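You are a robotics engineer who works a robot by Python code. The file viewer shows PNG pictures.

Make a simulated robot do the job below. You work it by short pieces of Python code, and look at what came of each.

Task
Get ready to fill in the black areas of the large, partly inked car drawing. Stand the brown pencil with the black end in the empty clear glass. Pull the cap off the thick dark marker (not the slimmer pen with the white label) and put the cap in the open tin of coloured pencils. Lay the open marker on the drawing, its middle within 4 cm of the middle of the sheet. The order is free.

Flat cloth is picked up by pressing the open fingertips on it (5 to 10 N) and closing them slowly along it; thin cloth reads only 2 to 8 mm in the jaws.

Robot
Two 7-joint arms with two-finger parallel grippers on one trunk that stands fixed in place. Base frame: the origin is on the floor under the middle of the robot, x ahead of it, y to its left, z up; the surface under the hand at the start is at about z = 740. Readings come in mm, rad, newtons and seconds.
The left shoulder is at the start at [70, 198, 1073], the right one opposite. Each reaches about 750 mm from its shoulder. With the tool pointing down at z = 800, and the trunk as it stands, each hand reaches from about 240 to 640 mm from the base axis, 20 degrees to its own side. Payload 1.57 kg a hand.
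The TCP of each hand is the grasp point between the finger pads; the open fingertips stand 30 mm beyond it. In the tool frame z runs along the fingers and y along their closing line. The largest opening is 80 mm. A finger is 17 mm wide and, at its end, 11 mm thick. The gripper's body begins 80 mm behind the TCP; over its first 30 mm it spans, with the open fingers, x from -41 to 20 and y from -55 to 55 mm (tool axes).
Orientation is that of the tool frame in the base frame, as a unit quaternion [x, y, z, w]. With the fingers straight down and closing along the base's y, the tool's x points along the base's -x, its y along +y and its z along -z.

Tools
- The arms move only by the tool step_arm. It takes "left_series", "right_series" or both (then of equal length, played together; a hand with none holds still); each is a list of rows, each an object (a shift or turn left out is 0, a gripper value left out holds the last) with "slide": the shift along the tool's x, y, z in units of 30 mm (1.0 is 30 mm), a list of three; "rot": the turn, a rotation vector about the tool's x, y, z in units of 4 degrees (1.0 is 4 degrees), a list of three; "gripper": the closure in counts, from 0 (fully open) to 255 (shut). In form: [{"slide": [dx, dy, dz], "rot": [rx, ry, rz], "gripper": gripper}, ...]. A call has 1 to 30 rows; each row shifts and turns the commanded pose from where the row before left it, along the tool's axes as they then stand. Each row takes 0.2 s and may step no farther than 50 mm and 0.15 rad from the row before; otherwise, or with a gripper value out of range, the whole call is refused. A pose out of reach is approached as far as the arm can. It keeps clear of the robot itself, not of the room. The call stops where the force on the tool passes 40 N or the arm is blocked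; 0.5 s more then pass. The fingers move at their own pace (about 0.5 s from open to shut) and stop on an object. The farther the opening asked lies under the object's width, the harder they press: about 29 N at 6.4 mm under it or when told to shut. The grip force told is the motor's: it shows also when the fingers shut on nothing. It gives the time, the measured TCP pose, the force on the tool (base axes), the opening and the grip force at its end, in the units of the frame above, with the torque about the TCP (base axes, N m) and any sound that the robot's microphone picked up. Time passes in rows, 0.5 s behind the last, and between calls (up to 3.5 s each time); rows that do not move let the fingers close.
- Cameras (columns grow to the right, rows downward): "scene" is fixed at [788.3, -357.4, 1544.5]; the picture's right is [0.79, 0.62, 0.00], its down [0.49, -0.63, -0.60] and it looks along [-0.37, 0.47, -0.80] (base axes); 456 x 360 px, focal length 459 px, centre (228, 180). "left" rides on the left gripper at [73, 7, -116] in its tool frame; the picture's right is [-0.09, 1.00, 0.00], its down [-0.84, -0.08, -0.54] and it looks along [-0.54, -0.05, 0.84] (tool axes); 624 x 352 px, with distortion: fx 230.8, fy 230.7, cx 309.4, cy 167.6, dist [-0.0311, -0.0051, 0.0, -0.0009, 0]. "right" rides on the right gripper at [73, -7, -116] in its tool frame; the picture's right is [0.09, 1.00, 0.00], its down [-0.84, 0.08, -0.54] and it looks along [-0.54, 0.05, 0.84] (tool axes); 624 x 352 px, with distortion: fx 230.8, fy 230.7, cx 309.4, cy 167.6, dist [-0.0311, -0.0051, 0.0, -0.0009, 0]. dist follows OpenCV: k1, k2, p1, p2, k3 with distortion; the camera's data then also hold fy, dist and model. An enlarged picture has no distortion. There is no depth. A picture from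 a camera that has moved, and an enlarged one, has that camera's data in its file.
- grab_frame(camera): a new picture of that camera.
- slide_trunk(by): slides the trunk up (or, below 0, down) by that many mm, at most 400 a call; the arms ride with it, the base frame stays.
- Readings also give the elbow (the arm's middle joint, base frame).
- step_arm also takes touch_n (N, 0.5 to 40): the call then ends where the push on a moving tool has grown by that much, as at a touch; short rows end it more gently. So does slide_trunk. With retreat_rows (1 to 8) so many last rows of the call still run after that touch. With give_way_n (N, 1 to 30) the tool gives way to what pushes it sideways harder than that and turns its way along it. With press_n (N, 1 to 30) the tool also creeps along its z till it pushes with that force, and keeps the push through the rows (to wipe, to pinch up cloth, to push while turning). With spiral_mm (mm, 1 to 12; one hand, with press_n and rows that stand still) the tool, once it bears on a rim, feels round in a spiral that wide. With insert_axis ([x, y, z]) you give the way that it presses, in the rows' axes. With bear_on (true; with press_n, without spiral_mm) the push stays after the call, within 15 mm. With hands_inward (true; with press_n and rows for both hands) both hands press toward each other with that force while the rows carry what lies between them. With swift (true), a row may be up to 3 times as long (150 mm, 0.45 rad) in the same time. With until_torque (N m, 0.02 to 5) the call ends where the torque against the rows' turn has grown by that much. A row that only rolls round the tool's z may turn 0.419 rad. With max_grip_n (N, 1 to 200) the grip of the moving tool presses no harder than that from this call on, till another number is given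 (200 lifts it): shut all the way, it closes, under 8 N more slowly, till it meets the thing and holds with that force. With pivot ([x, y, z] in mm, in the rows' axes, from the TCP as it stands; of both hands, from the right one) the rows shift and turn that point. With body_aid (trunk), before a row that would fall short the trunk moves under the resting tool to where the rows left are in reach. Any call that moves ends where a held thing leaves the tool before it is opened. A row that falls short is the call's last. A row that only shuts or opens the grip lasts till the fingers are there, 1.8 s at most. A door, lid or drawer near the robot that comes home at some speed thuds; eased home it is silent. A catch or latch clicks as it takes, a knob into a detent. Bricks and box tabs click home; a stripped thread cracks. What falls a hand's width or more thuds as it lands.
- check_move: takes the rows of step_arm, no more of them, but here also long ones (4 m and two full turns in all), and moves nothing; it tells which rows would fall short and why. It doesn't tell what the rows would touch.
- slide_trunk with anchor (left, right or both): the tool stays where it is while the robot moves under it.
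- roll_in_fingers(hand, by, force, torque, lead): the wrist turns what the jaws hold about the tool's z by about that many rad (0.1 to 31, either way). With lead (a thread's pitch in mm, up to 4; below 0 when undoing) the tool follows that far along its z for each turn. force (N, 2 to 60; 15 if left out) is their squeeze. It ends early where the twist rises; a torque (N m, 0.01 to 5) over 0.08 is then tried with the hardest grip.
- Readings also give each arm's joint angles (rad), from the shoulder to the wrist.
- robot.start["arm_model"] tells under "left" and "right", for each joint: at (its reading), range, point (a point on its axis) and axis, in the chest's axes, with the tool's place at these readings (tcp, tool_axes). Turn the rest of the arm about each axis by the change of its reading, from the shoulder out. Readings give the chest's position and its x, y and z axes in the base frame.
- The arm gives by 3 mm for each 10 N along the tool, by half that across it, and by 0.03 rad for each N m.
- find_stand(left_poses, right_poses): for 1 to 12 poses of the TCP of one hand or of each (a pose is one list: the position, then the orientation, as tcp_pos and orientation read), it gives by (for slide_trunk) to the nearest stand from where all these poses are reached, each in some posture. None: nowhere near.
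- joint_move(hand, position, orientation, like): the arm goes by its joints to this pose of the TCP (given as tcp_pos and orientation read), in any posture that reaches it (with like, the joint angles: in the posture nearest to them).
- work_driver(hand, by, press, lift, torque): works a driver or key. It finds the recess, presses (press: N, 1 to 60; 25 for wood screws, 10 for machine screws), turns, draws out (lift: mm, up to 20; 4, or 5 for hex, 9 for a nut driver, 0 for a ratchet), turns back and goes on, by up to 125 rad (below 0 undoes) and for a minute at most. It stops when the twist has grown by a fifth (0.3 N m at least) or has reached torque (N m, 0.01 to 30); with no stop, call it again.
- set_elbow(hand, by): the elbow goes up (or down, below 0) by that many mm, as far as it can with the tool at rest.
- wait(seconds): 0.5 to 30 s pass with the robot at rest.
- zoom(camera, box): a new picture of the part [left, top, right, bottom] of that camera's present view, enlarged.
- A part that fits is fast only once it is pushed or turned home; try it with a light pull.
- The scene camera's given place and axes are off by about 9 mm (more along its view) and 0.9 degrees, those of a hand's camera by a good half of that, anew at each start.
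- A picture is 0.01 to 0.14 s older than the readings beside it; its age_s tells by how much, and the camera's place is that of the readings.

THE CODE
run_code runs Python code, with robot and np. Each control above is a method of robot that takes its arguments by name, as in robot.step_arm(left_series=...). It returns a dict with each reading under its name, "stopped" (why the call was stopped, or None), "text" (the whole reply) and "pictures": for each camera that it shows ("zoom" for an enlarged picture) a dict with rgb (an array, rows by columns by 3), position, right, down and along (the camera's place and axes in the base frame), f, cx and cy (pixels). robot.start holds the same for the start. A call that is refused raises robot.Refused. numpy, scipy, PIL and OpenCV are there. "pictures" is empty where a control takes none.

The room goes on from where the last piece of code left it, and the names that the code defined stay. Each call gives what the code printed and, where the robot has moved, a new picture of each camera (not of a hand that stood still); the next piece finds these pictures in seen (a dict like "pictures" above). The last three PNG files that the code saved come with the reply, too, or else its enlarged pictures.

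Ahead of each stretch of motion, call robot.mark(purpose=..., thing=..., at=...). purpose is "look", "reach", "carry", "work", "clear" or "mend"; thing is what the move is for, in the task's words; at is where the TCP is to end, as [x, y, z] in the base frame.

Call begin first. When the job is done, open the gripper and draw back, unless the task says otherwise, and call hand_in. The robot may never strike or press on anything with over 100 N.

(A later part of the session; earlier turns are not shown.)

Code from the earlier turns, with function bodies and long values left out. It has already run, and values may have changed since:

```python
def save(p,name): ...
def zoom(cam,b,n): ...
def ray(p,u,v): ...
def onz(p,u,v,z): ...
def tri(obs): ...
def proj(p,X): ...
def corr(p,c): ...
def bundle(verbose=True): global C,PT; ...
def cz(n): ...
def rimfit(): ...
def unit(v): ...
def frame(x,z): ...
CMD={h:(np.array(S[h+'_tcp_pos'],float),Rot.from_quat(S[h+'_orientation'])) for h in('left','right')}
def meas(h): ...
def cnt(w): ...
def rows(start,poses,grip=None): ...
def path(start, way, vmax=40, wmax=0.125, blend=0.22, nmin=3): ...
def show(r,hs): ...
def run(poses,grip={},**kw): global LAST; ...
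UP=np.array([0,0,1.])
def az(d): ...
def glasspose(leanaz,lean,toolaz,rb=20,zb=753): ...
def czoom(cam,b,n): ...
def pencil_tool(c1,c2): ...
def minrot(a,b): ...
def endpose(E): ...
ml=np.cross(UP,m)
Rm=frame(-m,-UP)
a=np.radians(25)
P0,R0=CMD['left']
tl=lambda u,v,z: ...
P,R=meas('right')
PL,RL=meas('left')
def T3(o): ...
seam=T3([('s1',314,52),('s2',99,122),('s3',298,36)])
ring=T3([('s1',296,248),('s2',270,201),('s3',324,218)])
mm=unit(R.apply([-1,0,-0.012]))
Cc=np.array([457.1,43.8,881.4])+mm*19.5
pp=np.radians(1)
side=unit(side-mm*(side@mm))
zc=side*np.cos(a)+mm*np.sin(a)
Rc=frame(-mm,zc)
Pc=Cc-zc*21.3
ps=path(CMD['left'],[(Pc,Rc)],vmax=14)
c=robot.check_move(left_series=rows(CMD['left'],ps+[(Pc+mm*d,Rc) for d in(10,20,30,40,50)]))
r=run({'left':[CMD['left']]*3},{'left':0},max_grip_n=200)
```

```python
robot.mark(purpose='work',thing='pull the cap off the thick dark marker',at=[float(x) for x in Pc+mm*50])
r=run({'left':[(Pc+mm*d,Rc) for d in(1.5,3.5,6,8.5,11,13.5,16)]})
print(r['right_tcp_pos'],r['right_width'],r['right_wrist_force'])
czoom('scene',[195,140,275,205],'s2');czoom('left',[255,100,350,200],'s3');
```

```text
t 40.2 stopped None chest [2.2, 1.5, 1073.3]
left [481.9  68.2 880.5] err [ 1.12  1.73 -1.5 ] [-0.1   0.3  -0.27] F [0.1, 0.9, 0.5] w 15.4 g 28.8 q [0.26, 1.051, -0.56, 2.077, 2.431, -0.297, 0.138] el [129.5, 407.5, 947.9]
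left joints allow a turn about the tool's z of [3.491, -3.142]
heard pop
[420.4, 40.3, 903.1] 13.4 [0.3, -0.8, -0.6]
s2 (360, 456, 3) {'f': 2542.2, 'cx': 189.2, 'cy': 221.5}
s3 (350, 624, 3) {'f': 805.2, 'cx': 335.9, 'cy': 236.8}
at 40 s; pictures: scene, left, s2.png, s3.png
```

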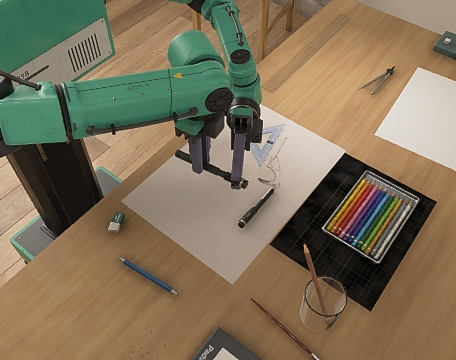

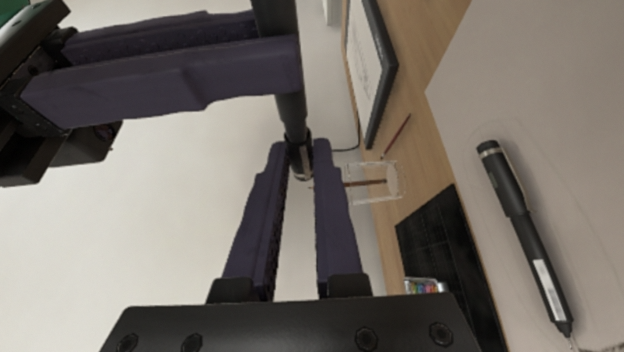

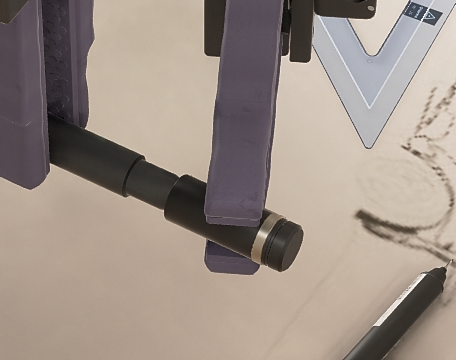

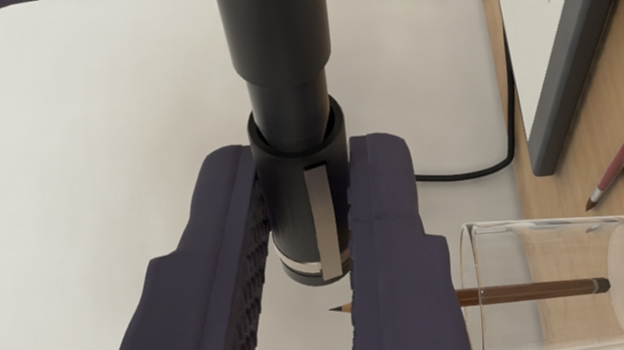

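```python
zt=-UP*np.cos(a)+az(3)*np.sin(a);Rt=frame(-az(3),zt);Ct=np.array([686,228,764.]);Ptin=Ct-zt*21.3
pull=[(Pc+mm*d-ml*0.8+UP*0.8,Rc) for d in(21,30,41,52)]
ps=path(pull[-1],[(Ptin+UP*65,Rt),(Ptin+UP*22,Rt)],blend=0.1)
c=robot.check_move(left_series=rows(CMD['left'],pull+ps+[(Ptin-UP*4,Rt)]));print(len(ps),c['text'])
assert 'every row' in c['text']
r=run({'left':pull})
assert not r['stopped']
czoom('scene',[195,140,295,215],'s2')
robot.mark(purpose='carry',thing='cap into the open tin of coloured pencils',at=[float(x) for x in Ptin])
r=run({'left':ps})
print(r['right_tcp_pos'],r['right_width'],r['right_wrist_force'])
czoom('scene',[310,160,430,270],'t1');czoom('left',[170,50,450,220],'t2');
```

```text
17 every row is in reach
t 41.4 stopped None chest [2.5, 0.6, 1073.6]
left [518.1  70.3 882.6] err [ 1.54 -0.19 -0.56] [-0.1   0.3  -0.27] F [0.0, -0.7, 0.4] w 15.4 g 28.7 q [0.396, 0.963, -0.625, 1.936, 2.363, -0.363, 0.204] el [150.8, 394.6, 936.5]
left joints allow a turn about the tool's z of [3.491, -3.142]
s2 (360, 456, 3) {'f': 2093.1, 'cx': 150.5, 'cy': 191.4}
t 45.1 stopped None chest [4.3, 0.7, 1073.6]
left [679.9 228.4 804.1] err [ 2.89  0.87 -1.2 ] [-0.12 -0.19 -0.33] F [-0.4, 0.4, 0.1] w 15.4 g 28.8 q [1.346, 0.49, -1.487, 1.005, 1.154, -1.077, 0.642] el [299.2, 293.4, 1021.8]
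left joints allow a turn about the tool's z of [3.665, -2.443]
[420.4, 40.1, 903.2] 13.4 [0.0, -0.5, 0.4]
t1 (360, 456, 3) {'f': 1502.2, 'cx': -236.7, 'cy': 65.5}
t2 (350, 624, 3) {'f': 464.7, 'cx': 309.9, 'cy': 242.8}
at 45 s; pictures: scene, left, s2.png, t1.png, t2.png
```

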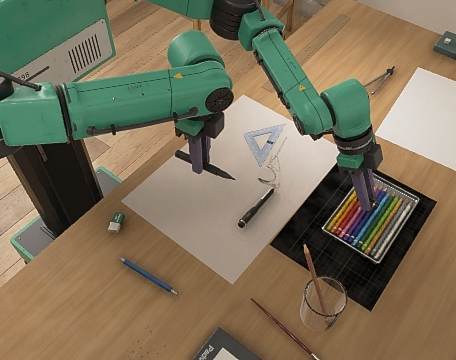

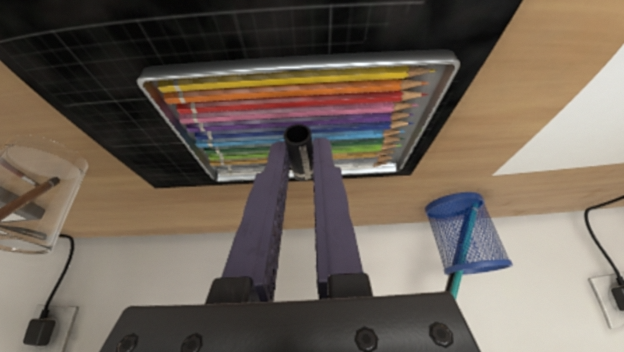

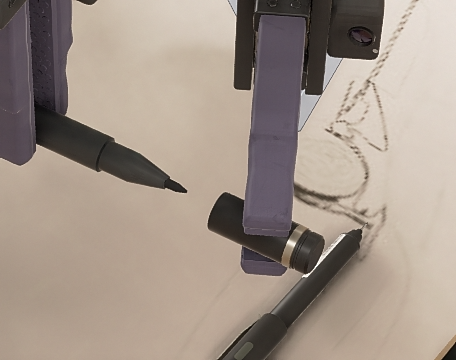

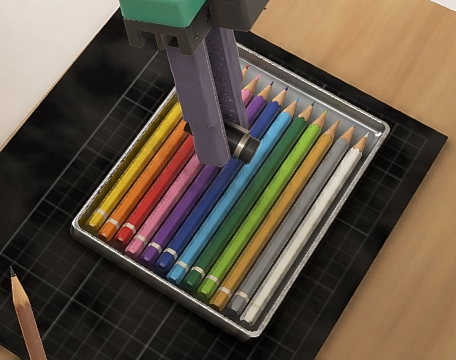

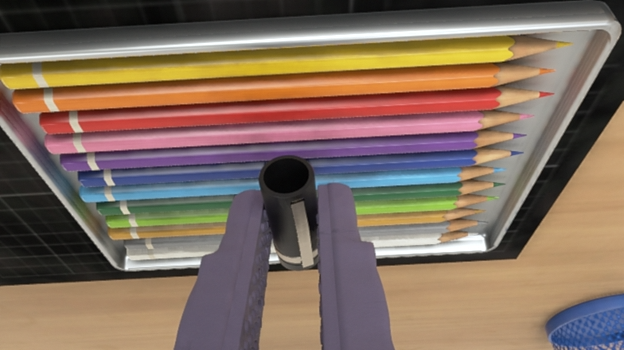

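```python
hs=[]
for o in([('t2',555,93),('i',239,74)],[('t2',554,70),('i',224,71)],[('t2',572,44),('i',214,62)]):
    x,e=tri([(cz(n),u,v) for n,u,v in o]);print(x,e);hs.append(x[2])
top=np.mean(hs)+3.6;low=-(Rt.apply([8.5,0,30]))[2];zf=top+low+0.8;print(top,low,zf)
assert 776<zf<788
P0=CMD['left'][0]
ps=[(np.r_[P0[:2],z],Rt) for z in(zf+16,zf+10,zf+6,zf+3.5,zf+2,zf+1)]
r=run({'left':ps},touch_n=2.5)
czoom('scene',[335,180,400,240],'t1');czoom('left',[240,95,360,195],'t2');
```

```text
[670.5  316.07 752.75] [1.3, 1.3]
[660.92 311.66 753.12] [1.4, 1.4]
[651.59 313.26 754.  ] [0.9, 0.9]
756.8881929279742 30.78148883589545 788.4696817638695
Traceback (most recent call last):
  File "code33", line 5, in <module>
    assert 776<zf<788
           ^^^^^^^^^^
AssertionError
at 45 s; pictures: none, as the robot has not moved
```

```python
P0=CMD['left'][0]
ps=[(np.r_[P0[:2],z],Rt) for z in(801,796.5,793,791,789.7,788.7,787.9,787.1,786.3,785.5)]
r=run({'left':ps},touch_n=2.0)
czoom('scene',[335,180,400,240],'t1');czoom('left',[240,95,360,195],'t2');
```

```text
t 47.4 stopped None chest [4.2, 0.7, 1073.6]
left [678.2 227.6 785.3] err [ 1.19  0.07 -0.2 ] [-0.23 -0.19 -0.35] F [-0.5, 0.5, 1.0] w 15.4 g 29.4 q [1.311, 0.468, -1.491, 0.962, 1.141, -1.035, 0.635] el [299.2, 284.2, 1012.4]
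left joints allow a turn about the tool's z of [3.665, -2.443]
t1 (360, 456, 3) {'f': 2754.0, 'cx': -609.0, 'cy': 0.0}
t2 (350, 624, 3) {'f': 803.0, 'cx': 344.7, 'cy': 254.3}
at 47 s; pictures: scene, left, t1.png, t2.png
```

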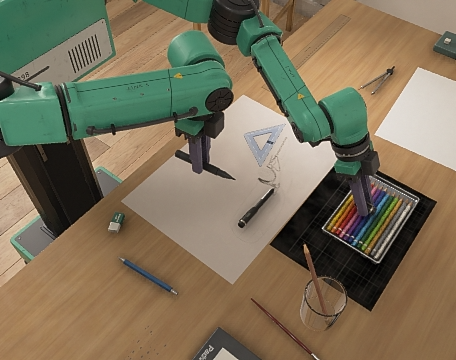

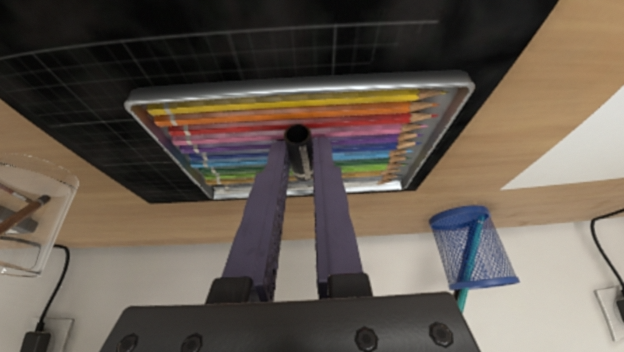

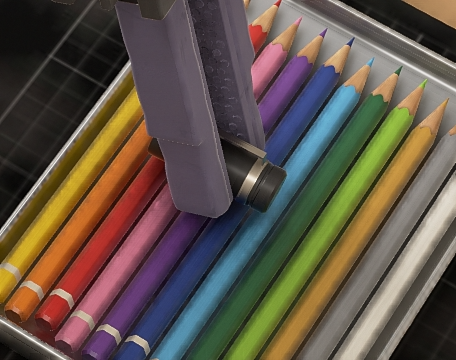

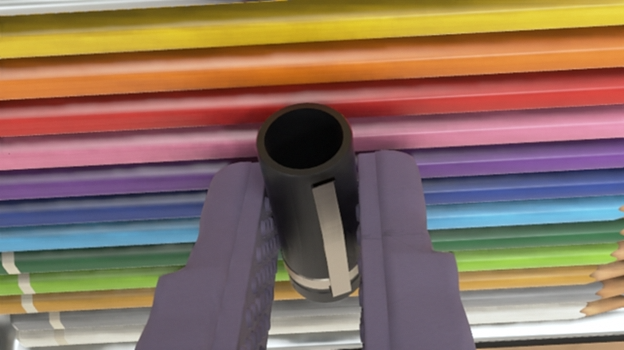

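```python
P0=CMD['left'][0];Pend=np.array([575,335,920.])
ps=path(CMD['left'],[(P0+[-15,0,60],Rt),(Pend,Rt)],vmax=32,blend=0.12)
c=robot.check_move(left_series=rows(CMD['left'],ps));print(len(ps),c['text'])
robot.mark(purpose='clear',thing='cap in the tin',at=[float(x) for x in Pend])
r=run({'left':[CMD['left']]*2},{'left':[21,26]})
czoom('left',[240,95,360,195],'t2')
assert not r['stopped'] and r['left_width']>22 and 'every row' in c['text']
r=run({'left':ps})
czoom('scene',[310,160,430,270],'t1');czoom('right',[180,0,624,240],'u1');
```

```text
10 every row is in reach
t 48.5 stopped None chest [4.3, 0.6, 1073.6]
left [678.5 227.7 785.5] err [1.49 0.17 0.  ] [-0.12  0.04 -0.33] F [0.2, 0.0, 0.3] w 26.4 g 0.0 q [1.311, 0.463, -1.489, 0.953, 1.147, -1.037, 0.628] el [297.2, 283.8, 1011.8]
left_mean force [0.27, 0.46, -0.03]
right_mean force [0.21, 0.03, -0.25]
left joints allow a turn about the tool's z of [3.665, -2.443]
t2 (350, 624, 3) {'f': 803.0, 'cx': 344.7, 'cy': 254.3}
t 50.9 stopped None chest [2.1, 0.7, 1074.6]
left [575.9 336.8 919.9] err [ 0.9  1.8 -0.1] [-0.12 -0.07 -0.33] F [-1.1, 0.4, 1.1] w 26.4 g 0.0 q [1.48, 1.127, -1.382, 1.698, 1.292, -1.318, 0.63] el [203.0, 412.5, 1067.0]
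left joints allow a turn about the tool's z of [3.665, -2.443]
t1 (360, 456, 3) {'f': 1502.2, 'cx': -236.7, 'cy': 65.5}
u1 (350, 624, 3) {'f': 279.0, 'cx': 161.2, 'cy': 248.8}
at 51 s; pictures: scene, left, t2.png, t1.png, u1.png
```

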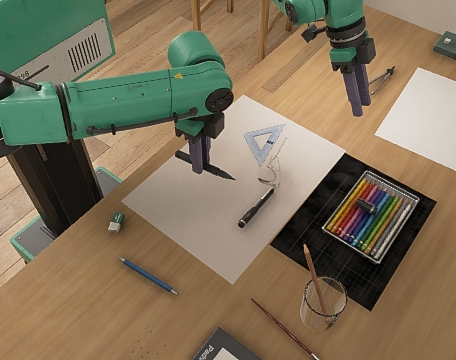

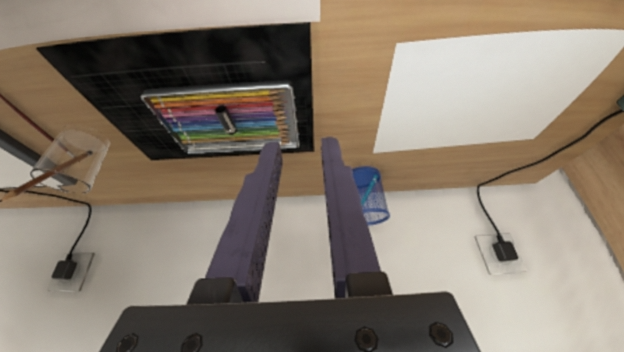

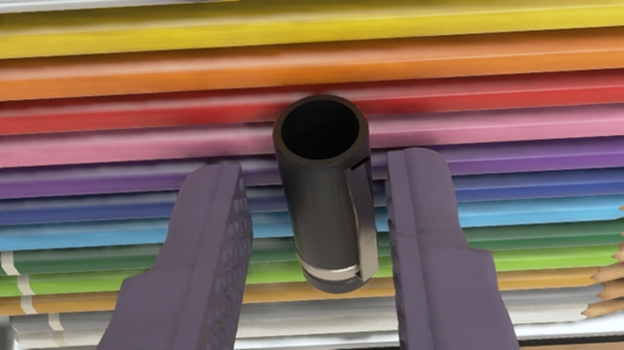

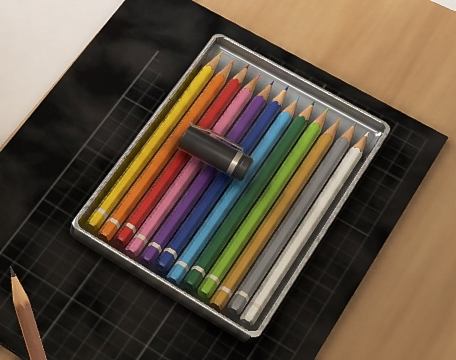

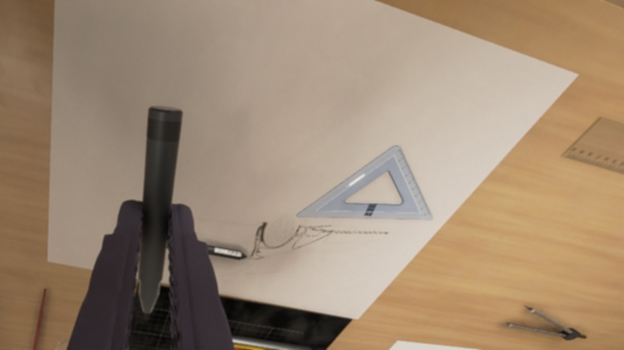

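```python
p=cz('u1');cs=[onz(p,u,v,740.6) for u,v in[(578,75),(359,319),(48,261)]];print(cs,'middle',(cs[0]+cs[2])/2)
print('square',onz(p,297,215,741.5),onz(p,398,145,741.5),'pen',onz(p,245,255,747),onz(p,212,249,747))
P,R=meas('right')
nib=onz(cz('s2'),187,191,882);print('nib',nib,R.inv().apply(nib-P),'back',R.inv().apply(onz(p,166,109,881)-P))
czoom('scene',[105,85,365,295],'j2');czoom('right',[250,40,360,245],'r3');
```

```text
[array([282.1 , 361.95, 740.6 ]), array([576.36, 357.64, 740.6 ]), array([571.63, -61.34, 740.6 ])] middle [426.87 150.31 740.6 ]
square [450.03 197.2  741.5 ] [363.43 253.97 741.5 ] pen [507.62 160.09 747.  ] [508.25 120.69 747.  ]
nib [493.07  48.62 882.  ] [-72.49  -1.28  20.26] back [53.9  -1.41 21.51]
j2 (360, 456, 3) {'f': 786.9, 'cx': 216.0, 'cy': 162.9}
r3 (350, 624, 3) {'f': 390.1, 'cx': 319.3, 'cy': 218.5}
at 51 s; pictures: j2.png, r3.png
```

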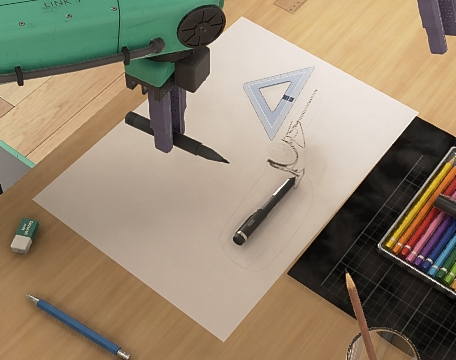

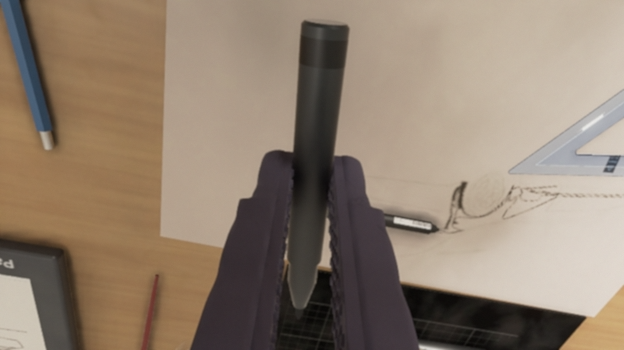

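```python
Pl=np.array([414,147,770.3])
ps=path(CMD['right'],[(Pl+UP*50,Rm),(Pl+UP*8,Rm)],vmax=30,blend=0.15)
c=robot.check_move(right_series=rows(CMD['right'],ps+[(Pl,Rm)]));print(len(ps),c['text'])
assert 'every row' in c['text']
robot.mark(purpose='carry',thing='open marker onto the middle of the car drawing',at=[float(x) for x in Pl])
r=run({'right':ps})
assert not r['stopped']
ez=meas('right')[0][2]-CMD['right'][0][2];zf=770.8-ez;print(zf)
r=run({'right':[(np.r_[Pl[:2],zf+d],Rm) for d in(5,2.5,1,0)]},touch_n=2.5)
czoom('right',[250,40,360,245],'r3');czoom('scene',[205,130,285,205],'r4');
```

```text
9 every row is in reach
t 53.1 stopped None chest [2.7, 2.1, 1074.4]
right [413.5 146.  781.1] err [-0.5 -1.   2.8] [-0.01  0.11 -0.23] F [-0.6, 0.6, 0.3] w 13.4 g 29.0 q [1.583, -0.251, -1.967, 0.866, -1.297, 1.278, -2.203] el [306.8, -112.2, 1065.7]
right joints allow a turn about the tool's z of [5.236, -0.698]
767.9999999999999
t 54.5 stopped stopped in row 4 (right hand): the force on the tool changed by as much as was asked; the commanded pose now lies on the row's line, as far along as the tool got chest [2.6, 2.1, 1074.4]
right [414.2 145.5 772.3] err [ 0.2 -1.5  4.3] [-0.01  0.11 -0.23] F [0.2, -0.1, -1.1] w 13.4 g 28.9 q [1.562, -0.258, -1.976, 0.846, -1.302, 1.267, -2.211] el [302.4, -114.5, 1061.2]
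right joints allow a turn about the tool's z of [5.236, -0.698]
stopped in row 4 (right hand) the force on the tool changed by as much as was asked; the commanded pose now lies on the row's line, as far along as the tool got
t: 54.5
left_tcp_pos: [575.9, 336.6, 919.6]
left_orientation: [-0.022, 0.976, 0.003, 0.217]
left_wrist_force: [-0.4, 0.5, -0.5]
left_torque: [0.03, 0.01, 0.0]
left_width: 26.4
left_grasp_force: 0.1
left_joint angles: [1.48, 1.126, -1.382, 1.698, 1.292, -1.319, 0.632]
left_elbow: [203.0, 412.5, 1067.0]
right_tcp_pos: [414.2, 145.5, 772.3]
right_orientation: [-0.067, 0.998, 0.0, -0.001]
right_wrist_force: [0.2, -0.1, -1.1]
right_torque: [0.0, 0.01, -0.01]
right_width: 13.4
right_grasp_force: 28.9
right_joint angles: [1.562, -0.258, -1.976, 0.846, -1.302, 1.267, -2.211]
right_elbow: [302.4, -114.5, 1061.2]
right joints allow a turn about the tool's z of: [5.236, -0.698]
trunk travel left (down, up): [-648.0, 292.0]
chest position: [2.6, 2.1, 1074.4]
chest axes: [[1.0, 0.0, -0.0029], [0.0, 1.0, -0.0016], [0.0029, 0.0016, 1.0]]
stopped in row 4 (right hand): the force on the tool changed by as much as was asked; the commanded pose now lies on the row's line, as far along as the tool got
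r3 (350, 624, 3) {'f': 390.1, 'cx': 319.3, 'cy': 218.5}
r4 (360, 456, 3) {'f': 2203.2, 'cx': 146.4, 'cy': 240.0}
at 54 s; pictures: scene, right, r3.png, r4.png
```

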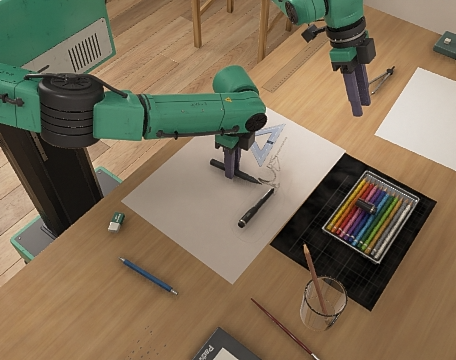

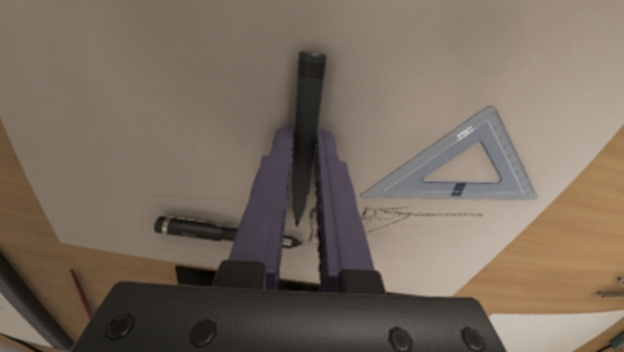

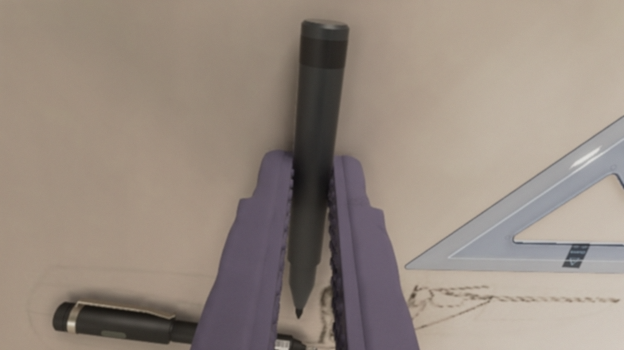

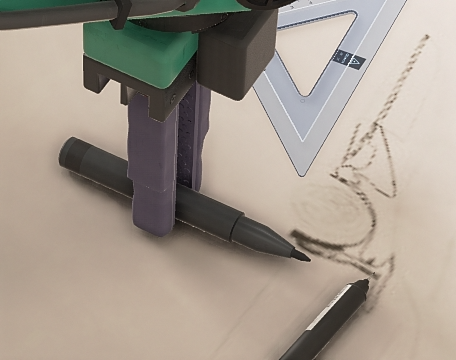

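```python
Prend=np.array([420,-90,950.])
robot.mark(purpose='clear',thing='open marker on the drawing',at=[float(x) for x in Prend])
r=run({'right':[CMD['right']]*3},{'right':[15,19,26]})
czoom('right',[250,40,360,245],'r3');czoom('scene',[205,130,285,205],'r4');
```

```text
t 55.6 stopped None chest [2.7, 2.0, 1074.4]
right [413.2 145.6 771.7] err [-1.   0.1 -0.6] [ 0.12 -0.11 -0.  ] F [0.6, 0.3, 0.5] w 26.4 g 0.2 q [1.566, -0.251, -1.976, 0.86, -1.306, 1.26, -2.204] el [305.9, -114.0, 1063.5]
left_mean force [0.08, 0.21, 0.17]
right_mean force [-0.04, 0.19, 0.28]
right joints allow a turn about the tool's z of [5.236, -0.698]
r3 (350, 624, 3) {'f': 390.1, 'cx': 319.3, 'cy': 218.5}
r4 (360, 456, 3) {'f': 2203.2, 'cx': 146.4, 'cy': 240.0}
at 56 s; pictures: scene, right, r3.png, r4.png
```

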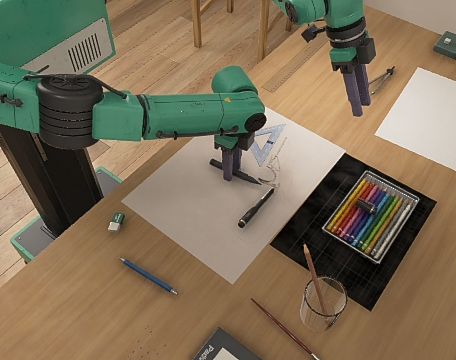

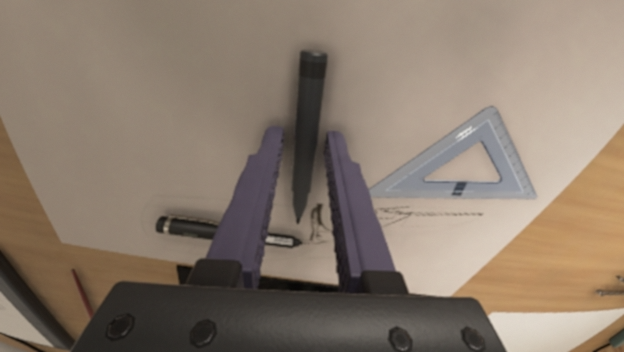

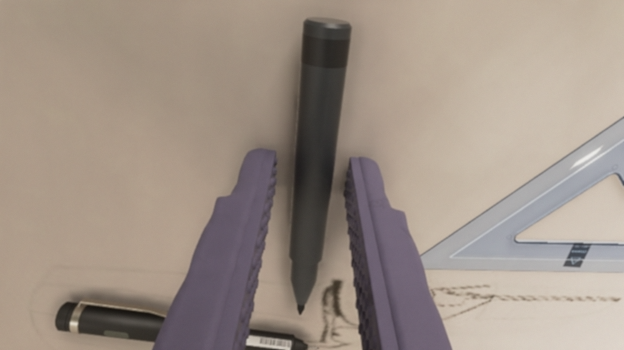

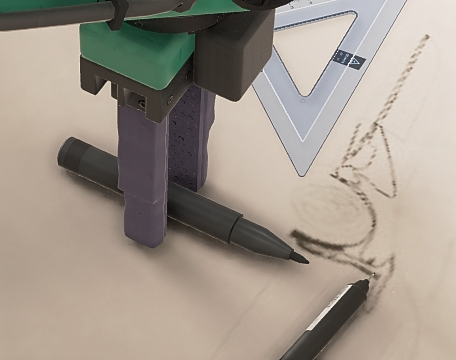

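```python
P0,R0=CMD['right'];Prend=np.array([415,-40,950.])
robot.mark(purpose='clear',thing='open marker on the drawing',at=[float(x) for x in Prend])
ps=path(CMD['right'],[(P0+UP*85,R0),(Prend,R0)],vmax=32,blend=0.1)
ls=[CMD['left']]*len(ps)
c=robot.check_move(right_series=rows(CMD['right'],ps));print(len(ps),c['text'])
assert 'every row' in c['text']
g=[None]*4+[80]*(len(ps)-4)
r=run({'right':ps,'left':ls},{'right':g,'left':g})
czoom('scene',[105,85,365,295],'j2');czoom('scene',[275,160,440,345],'v1');czoom('right',[330,0,624,220],'v2');
```

```text
12 every row is in reach
t 58.4 stopped None chest [3.3, 0.8, 1074.0]
right [414.4 -38.7 949.4] err [-0.6  1.3 -0.6] [ 0.24 -0.1   0.23] F [-1.0, -0.7, -0.4] w 79.9 g 0.1 q [1.962, 0.517, -1.796, 1.567, -1.232, 1.546, -2.271] el [286.2, -297.4, 1156.7]
left [576.4 336.3 919.9] err [ 1.4  1.3 -0.1] [-0.38  0.14 -0.26] F [-0.3, -0.3, -0.5] w 79.7 g 0.0 q [1.478, 1.124, -1.381, 1.691, 1.295, -1.319, 0.627] el [204.2, 410.0, 1068.4]
left joints allow a turn about the tool's z of [3.665, -2.443]
right joints allow a turn about the tool's z of [5.585, -0.698]
j2 (360, 456, 3) {'f': 786.9, 'cx': 216.0, 'cy': 162.9}
v1 (360, 456, 3) {'f': 893.2, 'cx': 12.3, 'cy': 38.9}
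v2 (350, 624, 3) {'f': 308.1, 'cx': 42.6, 'cy': 271.6}
at 58 s; pictures: scene, right, left, j2.png, v1.png, v2.png
```

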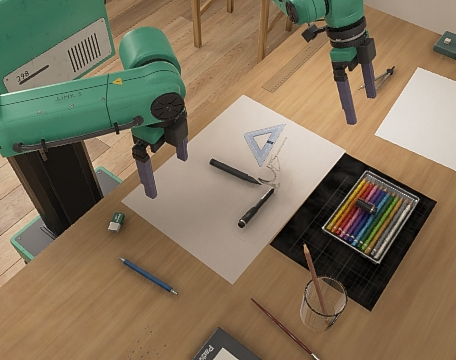

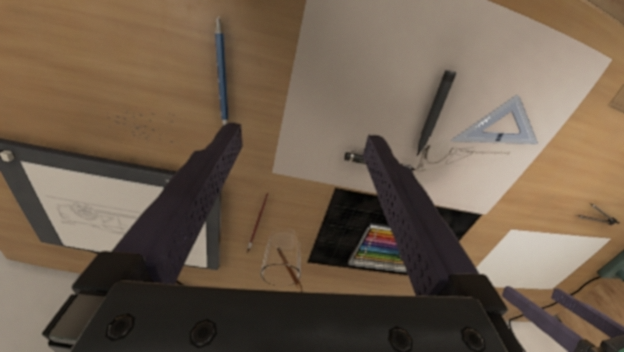

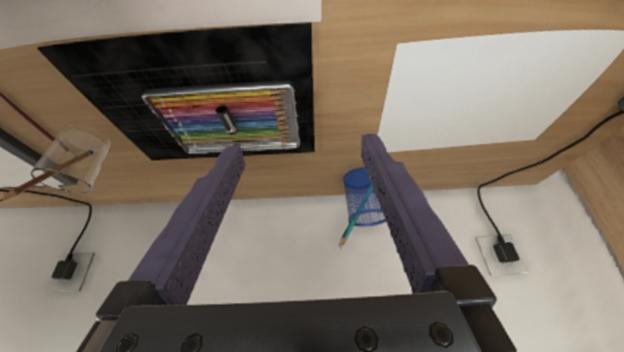

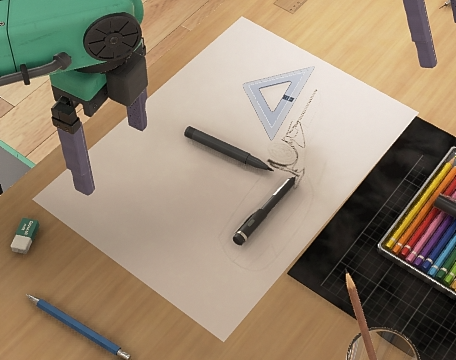

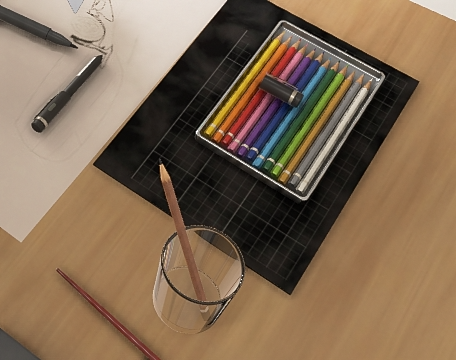

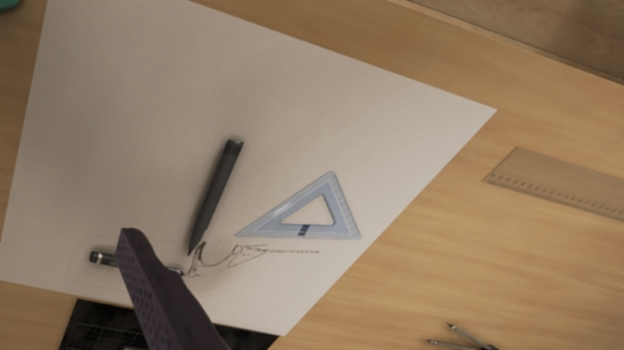

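```python
p=cz('j2');sc=np.mean([onz(p,u,v,740.6) for u,v in[(33,200),(243,17),(418,111),(225,341)]],0)
mk=(onz(p,186,131,748)+onz(p,273,170,748))/2;print(sc,mk,np.linalg.norm((mk-sc)[:2]))
```

```text
[425.93 151.44 740.6 ] [419.73 146.57 748.  ] 7.888550789495204
at 58 s; pictures: none, as the robot has not moved
```

Request:
hand_in()

```text
Handed in.
```

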